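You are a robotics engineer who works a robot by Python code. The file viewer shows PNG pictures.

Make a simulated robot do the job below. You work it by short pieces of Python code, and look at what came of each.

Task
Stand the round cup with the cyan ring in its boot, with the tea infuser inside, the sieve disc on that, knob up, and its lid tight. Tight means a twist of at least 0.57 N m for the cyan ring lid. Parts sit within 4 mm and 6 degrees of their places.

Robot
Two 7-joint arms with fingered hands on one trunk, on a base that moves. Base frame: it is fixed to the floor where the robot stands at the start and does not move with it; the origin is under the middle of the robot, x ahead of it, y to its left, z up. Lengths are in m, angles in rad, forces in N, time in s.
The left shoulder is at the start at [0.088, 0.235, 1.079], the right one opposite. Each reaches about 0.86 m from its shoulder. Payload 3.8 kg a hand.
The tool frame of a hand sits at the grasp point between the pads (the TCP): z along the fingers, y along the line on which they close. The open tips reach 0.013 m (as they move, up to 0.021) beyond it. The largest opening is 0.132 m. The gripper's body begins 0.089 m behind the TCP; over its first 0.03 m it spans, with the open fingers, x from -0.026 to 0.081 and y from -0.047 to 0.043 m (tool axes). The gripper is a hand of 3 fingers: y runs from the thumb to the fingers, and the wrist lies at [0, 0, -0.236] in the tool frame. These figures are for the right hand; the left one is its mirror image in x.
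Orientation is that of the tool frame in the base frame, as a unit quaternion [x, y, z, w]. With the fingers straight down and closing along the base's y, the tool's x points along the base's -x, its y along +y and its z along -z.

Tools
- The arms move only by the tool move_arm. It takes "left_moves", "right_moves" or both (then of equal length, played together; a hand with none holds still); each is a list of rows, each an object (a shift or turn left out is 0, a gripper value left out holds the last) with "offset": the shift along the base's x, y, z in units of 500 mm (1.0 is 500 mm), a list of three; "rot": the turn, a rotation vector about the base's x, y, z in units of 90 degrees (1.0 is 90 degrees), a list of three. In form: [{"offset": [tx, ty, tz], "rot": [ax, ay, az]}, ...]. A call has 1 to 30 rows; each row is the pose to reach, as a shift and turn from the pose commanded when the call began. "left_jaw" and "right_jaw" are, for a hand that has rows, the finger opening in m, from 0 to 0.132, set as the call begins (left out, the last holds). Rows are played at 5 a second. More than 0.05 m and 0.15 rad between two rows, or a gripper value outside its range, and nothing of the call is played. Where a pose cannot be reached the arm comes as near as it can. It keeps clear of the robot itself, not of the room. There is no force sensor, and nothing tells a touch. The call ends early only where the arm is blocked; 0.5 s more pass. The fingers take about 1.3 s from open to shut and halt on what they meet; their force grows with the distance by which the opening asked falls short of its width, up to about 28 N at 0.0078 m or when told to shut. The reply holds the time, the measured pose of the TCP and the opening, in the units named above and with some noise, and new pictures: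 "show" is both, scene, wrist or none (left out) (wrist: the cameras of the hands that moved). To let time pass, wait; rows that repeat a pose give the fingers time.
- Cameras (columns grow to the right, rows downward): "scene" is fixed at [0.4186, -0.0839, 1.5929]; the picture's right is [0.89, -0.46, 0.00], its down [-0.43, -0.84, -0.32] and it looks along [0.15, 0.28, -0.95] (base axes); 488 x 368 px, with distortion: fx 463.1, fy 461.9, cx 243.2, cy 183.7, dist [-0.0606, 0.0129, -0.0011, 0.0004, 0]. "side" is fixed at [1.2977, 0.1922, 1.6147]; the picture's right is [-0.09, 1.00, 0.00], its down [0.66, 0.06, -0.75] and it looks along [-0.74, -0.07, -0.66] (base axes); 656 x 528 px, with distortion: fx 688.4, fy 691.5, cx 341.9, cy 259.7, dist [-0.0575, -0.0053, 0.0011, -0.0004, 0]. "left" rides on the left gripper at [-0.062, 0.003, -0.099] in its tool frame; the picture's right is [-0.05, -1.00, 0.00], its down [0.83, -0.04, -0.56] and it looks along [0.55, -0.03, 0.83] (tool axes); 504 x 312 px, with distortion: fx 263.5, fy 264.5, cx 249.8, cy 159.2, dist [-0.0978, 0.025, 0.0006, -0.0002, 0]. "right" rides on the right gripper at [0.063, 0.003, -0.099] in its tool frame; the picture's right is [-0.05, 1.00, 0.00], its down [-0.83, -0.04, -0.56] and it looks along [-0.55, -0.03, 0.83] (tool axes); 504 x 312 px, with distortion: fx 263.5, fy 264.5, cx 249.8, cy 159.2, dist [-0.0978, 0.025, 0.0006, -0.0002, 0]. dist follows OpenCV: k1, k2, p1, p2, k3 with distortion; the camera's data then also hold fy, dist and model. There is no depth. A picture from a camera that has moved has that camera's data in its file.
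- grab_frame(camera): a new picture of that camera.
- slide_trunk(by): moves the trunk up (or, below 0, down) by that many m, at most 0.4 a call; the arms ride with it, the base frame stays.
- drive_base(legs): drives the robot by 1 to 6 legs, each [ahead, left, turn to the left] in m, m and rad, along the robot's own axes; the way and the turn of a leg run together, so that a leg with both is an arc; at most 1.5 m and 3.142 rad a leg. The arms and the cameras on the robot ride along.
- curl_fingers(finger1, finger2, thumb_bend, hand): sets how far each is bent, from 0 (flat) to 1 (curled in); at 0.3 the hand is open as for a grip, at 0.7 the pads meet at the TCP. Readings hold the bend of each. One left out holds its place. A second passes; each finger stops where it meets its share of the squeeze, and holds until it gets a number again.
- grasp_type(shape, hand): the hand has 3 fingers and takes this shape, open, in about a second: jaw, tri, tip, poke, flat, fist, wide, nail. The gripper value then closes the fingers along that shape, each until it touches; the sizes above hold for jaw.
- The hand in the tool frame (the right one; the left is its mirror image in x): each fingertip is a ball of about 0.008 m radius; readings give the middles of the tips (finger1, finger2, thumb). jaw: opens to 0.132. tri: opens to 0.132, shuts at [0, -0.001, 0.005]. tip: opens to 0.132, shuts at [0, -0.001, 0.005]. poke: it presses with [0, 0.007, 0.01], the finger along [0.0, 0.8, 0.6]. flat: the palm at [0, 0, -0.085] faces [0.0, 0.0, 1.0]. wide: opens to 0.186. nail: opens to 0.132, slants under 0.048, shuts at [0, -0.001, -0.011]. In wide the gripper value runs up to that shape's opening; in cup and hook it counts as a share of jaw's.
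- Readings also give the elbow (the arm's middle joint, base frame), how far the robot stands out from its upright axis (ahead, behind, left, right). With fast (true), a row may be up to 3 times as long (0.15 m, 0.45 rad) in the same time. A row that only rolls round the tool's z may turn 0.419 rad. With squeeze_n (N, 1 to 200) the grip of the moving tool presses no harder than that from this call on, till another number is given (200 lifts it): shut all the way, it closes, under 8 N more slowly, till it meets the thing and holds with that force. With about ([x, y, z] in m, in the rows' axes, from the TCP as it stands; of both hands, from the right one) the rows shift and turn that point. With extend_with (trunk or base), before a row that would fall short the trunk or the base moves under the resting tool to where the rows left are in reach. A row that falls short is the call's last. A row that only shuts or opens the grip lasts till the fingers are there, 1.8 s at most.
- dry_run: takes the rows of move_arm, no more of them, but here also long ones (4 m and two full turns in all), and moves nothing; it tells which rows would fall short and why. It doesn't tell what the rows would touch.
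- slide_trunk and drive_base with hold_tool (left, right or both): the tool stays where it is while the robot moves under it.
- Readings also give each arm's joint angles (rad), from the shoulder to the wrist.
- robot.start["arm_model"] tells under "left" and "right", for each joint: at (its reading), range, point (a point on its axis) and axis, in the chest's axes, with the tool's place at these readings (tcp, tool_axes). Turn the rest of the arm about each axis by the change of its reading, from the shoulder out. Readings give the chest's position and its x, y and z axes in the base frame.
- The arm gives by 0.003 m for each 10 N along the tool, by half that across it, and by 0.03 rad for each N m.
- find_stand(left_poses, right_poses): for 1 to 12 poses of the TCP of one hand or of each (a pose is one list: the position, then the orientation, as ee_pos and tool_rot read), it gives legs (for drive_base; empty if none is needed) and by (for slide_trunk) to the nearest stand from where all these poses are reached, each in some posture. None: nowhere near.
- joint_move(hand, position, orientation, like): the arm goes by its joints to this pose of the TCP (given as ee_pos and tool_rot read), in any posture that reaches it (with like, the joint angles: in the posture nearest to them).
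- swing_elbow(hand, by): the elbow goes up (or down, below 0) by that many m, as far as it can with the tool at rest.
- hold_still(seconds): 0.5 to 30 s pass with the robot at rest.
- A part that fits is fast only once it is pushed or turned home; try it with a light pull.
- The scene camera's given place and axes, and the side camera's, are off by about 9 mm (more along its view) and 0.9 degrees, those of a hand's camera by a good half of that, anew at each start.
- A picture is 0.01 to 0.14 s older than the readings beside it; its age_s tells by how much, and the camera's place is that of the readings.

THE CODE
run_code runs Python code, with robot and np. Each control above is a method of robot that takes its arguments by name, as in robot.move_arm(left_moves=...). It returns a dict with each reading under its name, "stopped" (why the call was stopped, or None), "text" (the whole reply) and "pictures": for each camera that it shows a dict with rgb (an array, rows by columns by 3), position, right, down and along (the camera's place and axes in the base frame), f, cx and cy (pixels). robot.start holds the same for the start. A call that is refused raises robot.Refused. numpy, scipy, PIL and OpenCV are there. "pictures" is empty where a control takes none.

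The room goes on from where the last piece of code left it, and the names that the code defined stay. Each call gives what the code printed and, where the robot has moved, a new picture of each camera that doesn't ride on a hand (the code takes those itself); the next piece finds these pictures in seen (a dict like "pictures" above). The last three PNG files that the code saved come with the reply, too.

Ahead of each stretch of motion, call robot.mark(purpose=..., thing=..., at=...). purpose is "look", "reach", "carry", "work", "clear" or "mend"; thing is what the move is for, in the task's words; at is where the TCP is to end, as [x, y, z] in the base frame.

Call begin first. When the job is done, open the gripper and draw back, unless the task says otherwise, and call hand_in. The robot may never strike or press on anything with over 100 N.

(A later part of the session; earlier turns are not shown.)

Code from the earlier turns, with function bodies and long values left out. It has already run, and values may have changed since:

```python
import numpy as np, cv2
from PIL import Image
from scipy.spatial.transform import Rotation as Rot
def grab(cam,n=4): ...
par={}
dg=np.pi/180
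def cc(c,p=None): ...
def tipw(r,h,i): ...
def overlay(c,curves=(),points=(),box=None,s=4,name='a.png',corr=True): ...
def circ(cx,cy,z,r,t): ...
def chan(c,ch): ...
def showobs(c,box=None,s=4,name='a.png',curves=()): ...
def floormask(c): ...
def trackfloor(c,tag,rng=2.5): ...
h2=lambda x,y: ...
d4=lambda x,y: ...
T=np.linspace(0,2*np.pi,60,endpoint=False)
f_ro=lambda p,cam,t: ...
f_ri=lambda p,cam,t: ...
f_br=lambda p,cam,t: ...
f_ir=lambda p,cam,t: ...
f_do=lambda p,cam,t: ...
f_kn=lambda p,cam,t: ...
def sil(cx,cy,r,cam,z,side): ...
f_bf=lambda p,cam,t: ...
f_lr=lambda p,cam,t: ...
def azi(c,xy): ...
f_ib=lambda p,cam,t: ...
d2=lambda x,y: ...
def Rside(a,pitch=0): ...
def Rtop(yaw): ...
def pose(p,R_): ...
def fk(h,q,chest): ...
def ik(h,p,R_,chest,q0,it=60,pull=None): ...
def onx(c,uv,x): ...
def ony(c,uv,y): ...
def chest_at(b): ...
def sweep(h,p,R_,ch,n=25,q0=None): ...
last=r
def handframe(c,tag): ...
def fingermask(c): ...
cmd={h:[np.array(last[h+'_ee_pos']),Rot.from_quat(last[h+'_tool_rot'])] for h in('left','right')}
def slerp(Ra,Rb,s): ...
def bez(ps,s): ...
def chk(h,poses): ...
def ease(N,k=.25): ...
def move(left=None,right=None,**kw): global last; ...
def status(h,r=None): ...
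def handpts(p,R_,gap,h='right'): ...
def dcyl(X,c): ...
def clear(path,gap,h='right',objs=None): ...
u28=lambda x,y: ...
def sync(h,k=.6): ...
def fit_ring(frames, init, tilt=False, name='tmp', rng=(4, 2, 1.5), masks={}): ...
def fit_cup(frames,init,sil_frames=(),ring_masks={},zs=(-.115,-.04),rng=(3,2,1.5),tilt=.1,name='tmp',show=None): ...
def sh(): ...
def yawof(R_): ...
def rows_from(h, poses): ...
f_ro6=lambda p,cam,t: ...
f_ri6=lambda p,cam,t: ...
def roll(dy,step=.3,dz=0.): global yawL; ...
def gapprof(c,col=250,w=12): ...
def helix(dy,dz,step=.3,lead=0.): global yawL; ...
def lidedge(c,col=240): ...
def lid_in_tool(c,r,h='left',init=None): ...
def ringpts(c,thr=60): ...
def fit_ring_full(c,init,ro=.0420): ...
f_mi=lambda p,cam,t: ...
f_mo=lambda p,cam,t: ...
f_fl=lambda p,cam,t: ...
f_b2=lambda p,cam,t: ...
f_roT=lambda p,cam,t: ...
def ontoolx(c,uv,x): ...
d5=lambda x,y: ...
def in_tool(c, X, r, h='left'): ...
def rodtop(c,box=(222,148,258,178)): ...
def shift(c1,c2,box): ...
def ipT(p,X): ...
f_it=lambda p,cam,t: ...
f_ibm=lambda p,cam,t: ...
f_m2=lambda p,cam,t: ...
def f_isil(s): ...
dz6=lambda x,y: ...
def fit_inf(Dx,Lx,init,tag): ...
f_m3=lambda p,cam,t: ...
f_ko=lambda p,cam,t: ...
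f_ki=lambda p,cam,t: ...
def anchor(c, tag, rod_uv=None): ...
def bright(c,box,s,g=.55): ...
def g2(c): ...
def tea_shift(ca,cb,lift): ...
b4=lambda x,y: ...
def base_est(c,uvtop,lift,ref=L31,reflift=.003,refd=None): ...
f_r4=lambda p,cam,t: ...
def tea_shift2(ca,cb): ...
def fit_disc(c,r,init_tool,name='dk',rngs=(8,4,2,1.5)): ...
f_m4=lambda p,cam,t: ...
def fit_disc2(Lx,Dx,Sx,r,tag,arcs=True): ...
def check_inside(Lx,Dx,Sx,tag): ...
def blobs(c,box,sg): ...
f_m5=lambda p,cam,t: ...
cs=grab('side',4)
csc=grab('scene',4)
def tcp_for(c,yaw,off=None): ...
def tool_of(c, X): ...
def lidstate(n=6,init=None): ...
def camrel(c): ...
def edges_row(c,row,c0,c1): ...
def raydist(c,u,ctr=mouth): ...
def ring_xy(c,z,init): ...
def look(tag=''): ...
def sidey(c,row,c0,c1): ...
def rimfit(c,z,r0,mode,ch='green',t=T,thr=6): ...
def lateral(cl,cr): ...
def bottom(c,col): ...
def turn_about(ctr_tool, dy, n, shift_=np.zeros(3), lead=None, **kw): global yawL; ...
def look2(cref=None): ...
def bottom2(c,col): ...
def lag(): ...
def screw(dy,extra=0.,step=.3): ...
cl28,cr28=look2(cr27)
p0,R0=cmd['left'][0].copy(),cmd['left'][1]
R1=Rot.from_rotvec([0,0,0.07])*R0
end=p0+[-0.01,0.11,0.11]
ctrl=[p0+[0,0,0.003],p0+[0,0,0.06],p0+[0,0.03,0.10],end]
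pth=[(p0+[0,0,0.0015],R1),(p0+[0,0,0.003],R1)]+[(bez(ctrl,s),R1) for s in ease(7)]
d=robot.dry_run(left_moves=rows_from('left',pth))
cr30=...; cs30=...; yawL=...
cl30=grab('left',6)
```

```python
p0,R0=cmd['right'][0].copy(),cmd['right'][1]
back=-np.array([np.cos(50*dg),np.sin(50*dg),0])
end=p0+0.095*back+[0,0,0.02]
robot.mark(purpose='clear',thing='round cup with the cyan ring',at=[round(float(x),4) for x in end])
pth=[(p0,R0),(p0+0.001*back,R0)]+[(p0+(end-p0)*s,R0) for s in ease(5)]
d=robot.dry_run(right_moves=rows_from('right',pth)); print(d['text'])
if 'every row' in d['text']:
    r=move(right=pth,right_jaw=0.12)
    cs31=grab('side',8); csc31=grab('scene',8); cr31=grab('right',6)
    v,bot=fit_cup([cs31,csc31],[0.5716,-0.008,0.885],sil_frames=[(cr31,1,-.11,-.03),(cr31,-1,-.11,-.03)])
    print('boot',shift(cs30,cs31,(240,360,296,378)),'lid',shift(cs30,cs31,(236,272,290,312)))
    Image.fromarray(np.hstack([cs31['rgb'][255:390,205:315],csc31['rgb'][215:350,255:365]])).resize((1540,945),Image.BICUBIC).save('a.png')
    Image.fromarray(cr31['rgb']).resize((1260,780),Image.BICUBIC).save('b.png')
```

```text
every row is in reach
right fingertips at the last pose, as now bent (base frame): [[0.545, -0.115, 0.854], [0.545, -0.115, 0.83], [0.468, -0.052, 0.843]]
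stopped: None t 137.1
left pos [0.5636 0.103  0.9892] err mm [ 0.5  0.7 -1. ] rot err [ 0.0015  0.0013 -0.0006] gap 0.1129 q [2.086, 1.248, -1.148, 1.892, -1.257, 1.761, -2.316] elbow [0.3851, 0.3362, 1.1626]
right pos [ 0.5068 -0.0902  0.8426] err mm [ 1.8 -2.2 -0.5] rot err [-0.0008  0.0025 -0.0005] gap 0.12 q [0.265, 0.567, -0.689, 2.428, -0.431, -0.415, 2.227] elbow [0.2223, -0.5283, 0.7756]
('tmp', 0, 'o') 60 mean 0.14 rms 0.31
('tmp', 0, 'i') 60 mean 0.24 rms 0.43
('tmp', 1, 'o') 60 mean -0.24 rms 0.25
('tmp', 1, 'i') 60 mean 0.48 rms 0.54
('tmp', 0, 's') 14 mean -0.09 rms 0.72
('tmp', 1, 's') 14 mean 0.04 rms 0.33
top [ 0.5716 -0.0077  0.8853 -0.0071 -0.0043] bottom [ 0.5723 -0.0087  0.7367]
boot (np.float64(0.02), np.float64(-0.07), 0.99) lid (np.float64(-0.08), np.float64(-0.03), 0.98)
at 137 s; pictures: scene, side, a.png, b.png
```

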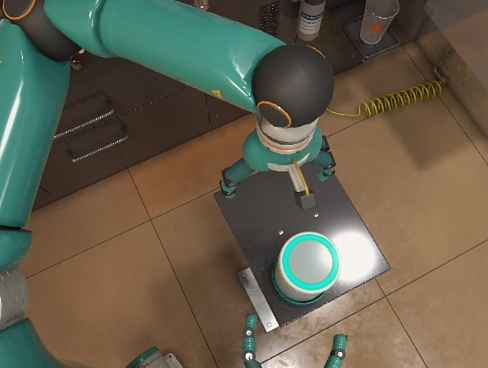

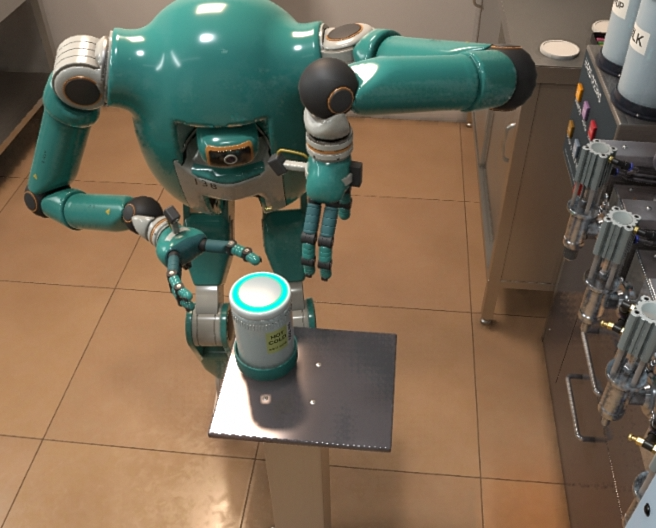

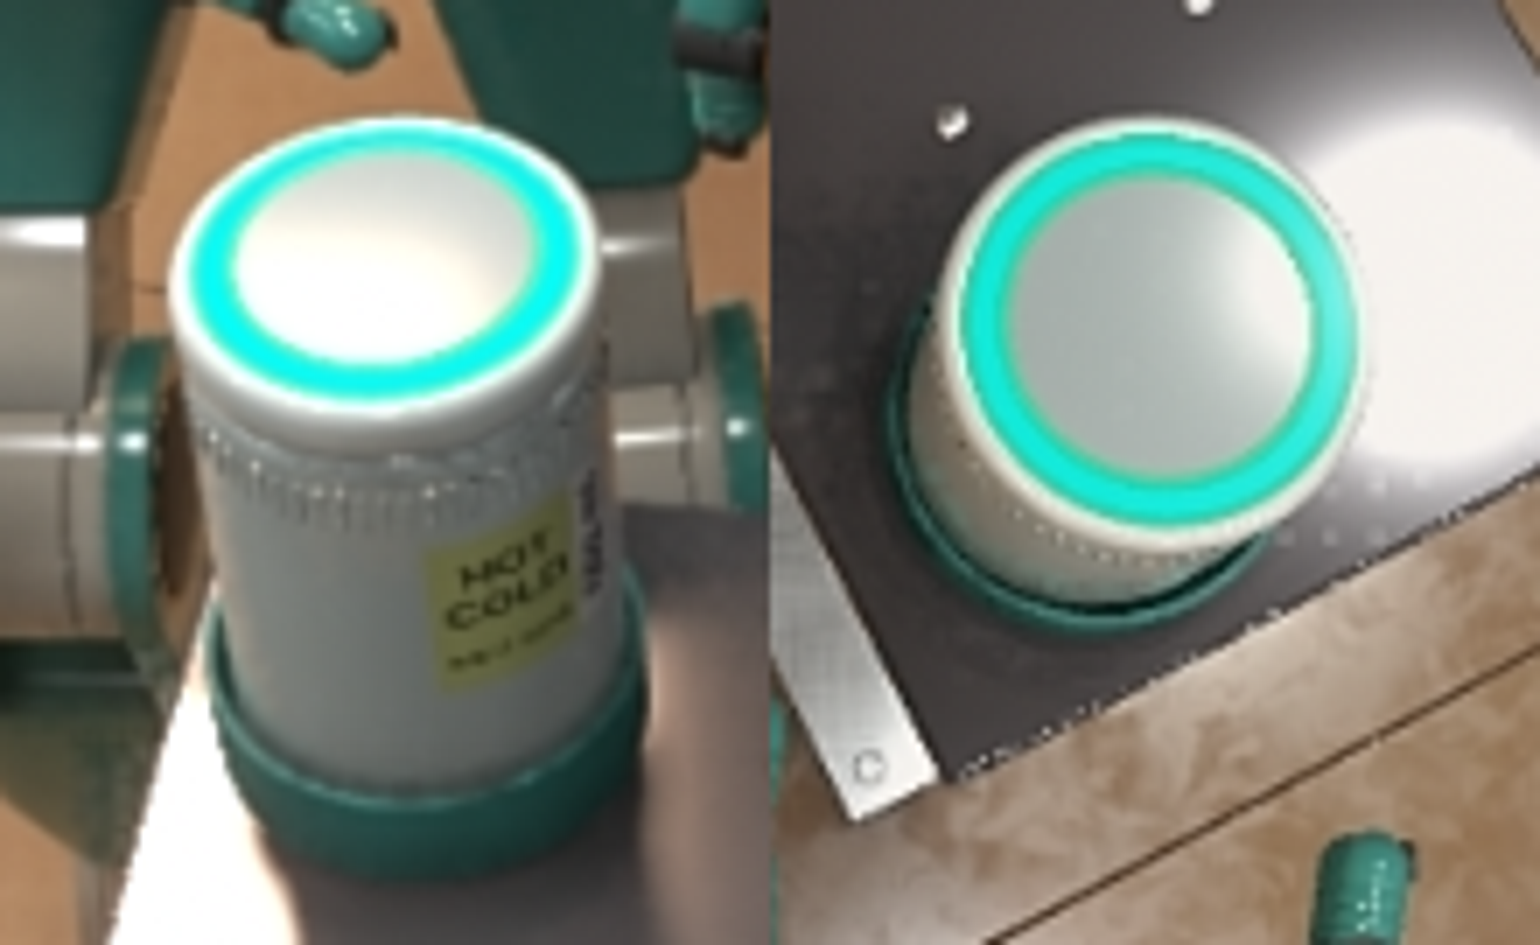

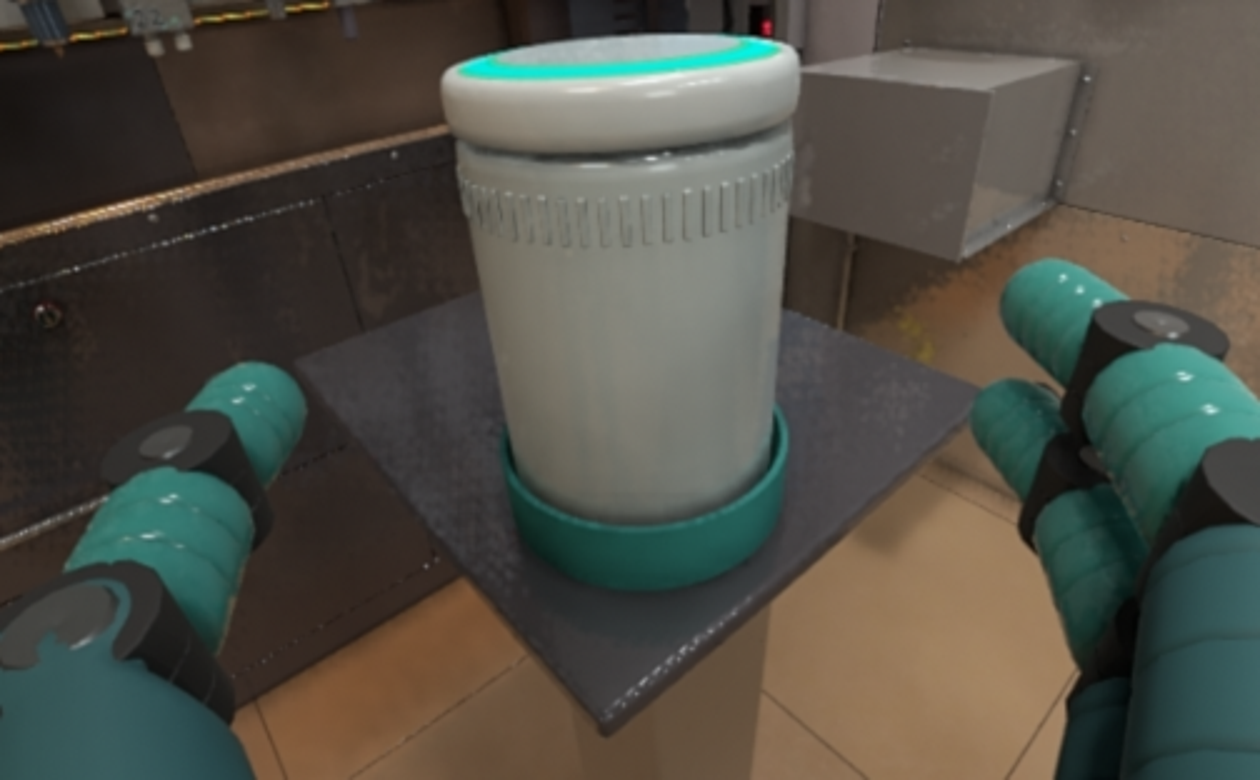

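```python
print(par['boot'],par['bootd'],par['boot2'])
def tealmask(c):
    im=c['img']; return (im[...,1]-im[...,0]>22)&(im[...,1]<190)
# boot rim: outer circle, clicked in the right camera at its two side extremes
cam=cc(cr31)
for u in [(500/2.5-.5,447/2.5),(789/2.5-.5,440/2.5)]:
    print('boot edge',raydist(cr31,u,np.array([0.5721,-0.0085])))
for u in [(506/2.5-.5,420/2.5),(774/2.5-.5,410/2.5)]:
    print('cup edge',raydist(cr31,u,np.array([0.5721,-0.0085])))
print('boot shift since seating (side px, scene px)',shift(cs,cs31,(240,360,296,378)),shift(csc,csc31,(276,292,322,306)))
ims=[]
for c,bx,s in((cs31,(225,330,310,390),8),(csc31,(265,255,350,315),8)):
    ims.append(overlay(c,[circ(0.5721,-0.0085,0.7625,0.0522,T)],box=bx,s=s,name=None))
Image.fromarray(np.hstack(ims)).save('a.png')
overlay(cr31,[circ(0.5721,-0.0085,0.7625,0.0522,T)],box=(185,150,330,245),s=8,name='b.png');
```

```text
[ 0.56835883 -0.01257777] [0.76126724 0.05073678] [ 0.5662365  -0.01011524]
boot edge (51.45, 0.7658, array([-0.91,  0.41]))
boot edge (52.85, 0.762, array([ 0.57, -0.82]))
cup edge (47.58, 0.7757, array([-0.9 ,  0.43]))
cup edge (46.88, 0.773, array([ 0.59, -0.8 ]))
boot shift since seating (side px, scene px) (np.float64(-0.13), np.float64(2.16), 0.97) (np.float64(1.01), np.float64(-2.34), 0.88)
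at 137 s; pictures: a.png, b.png
```

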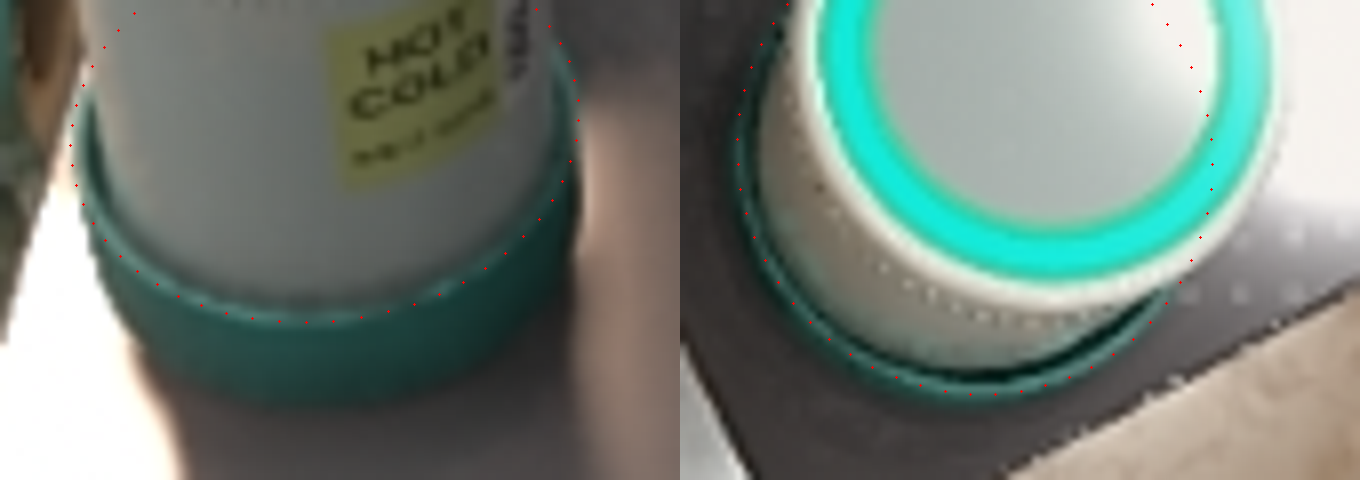

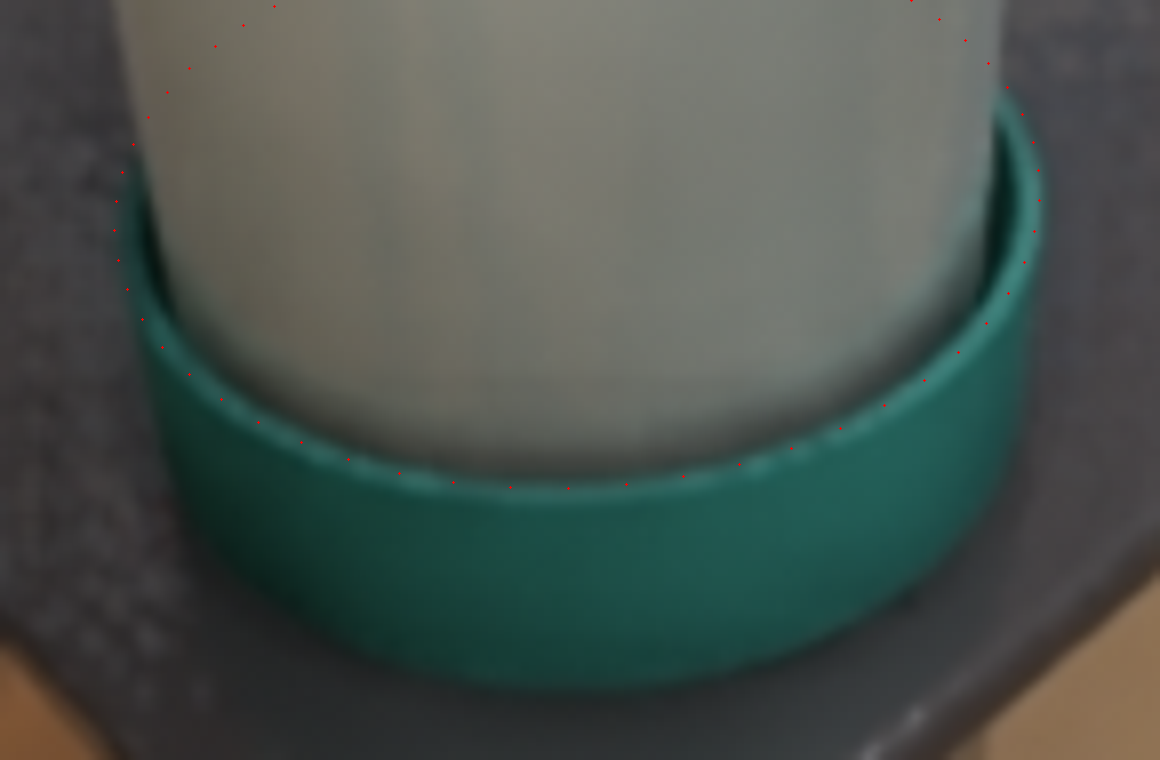

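Request:
hand_in()

```text
Handed in.
```

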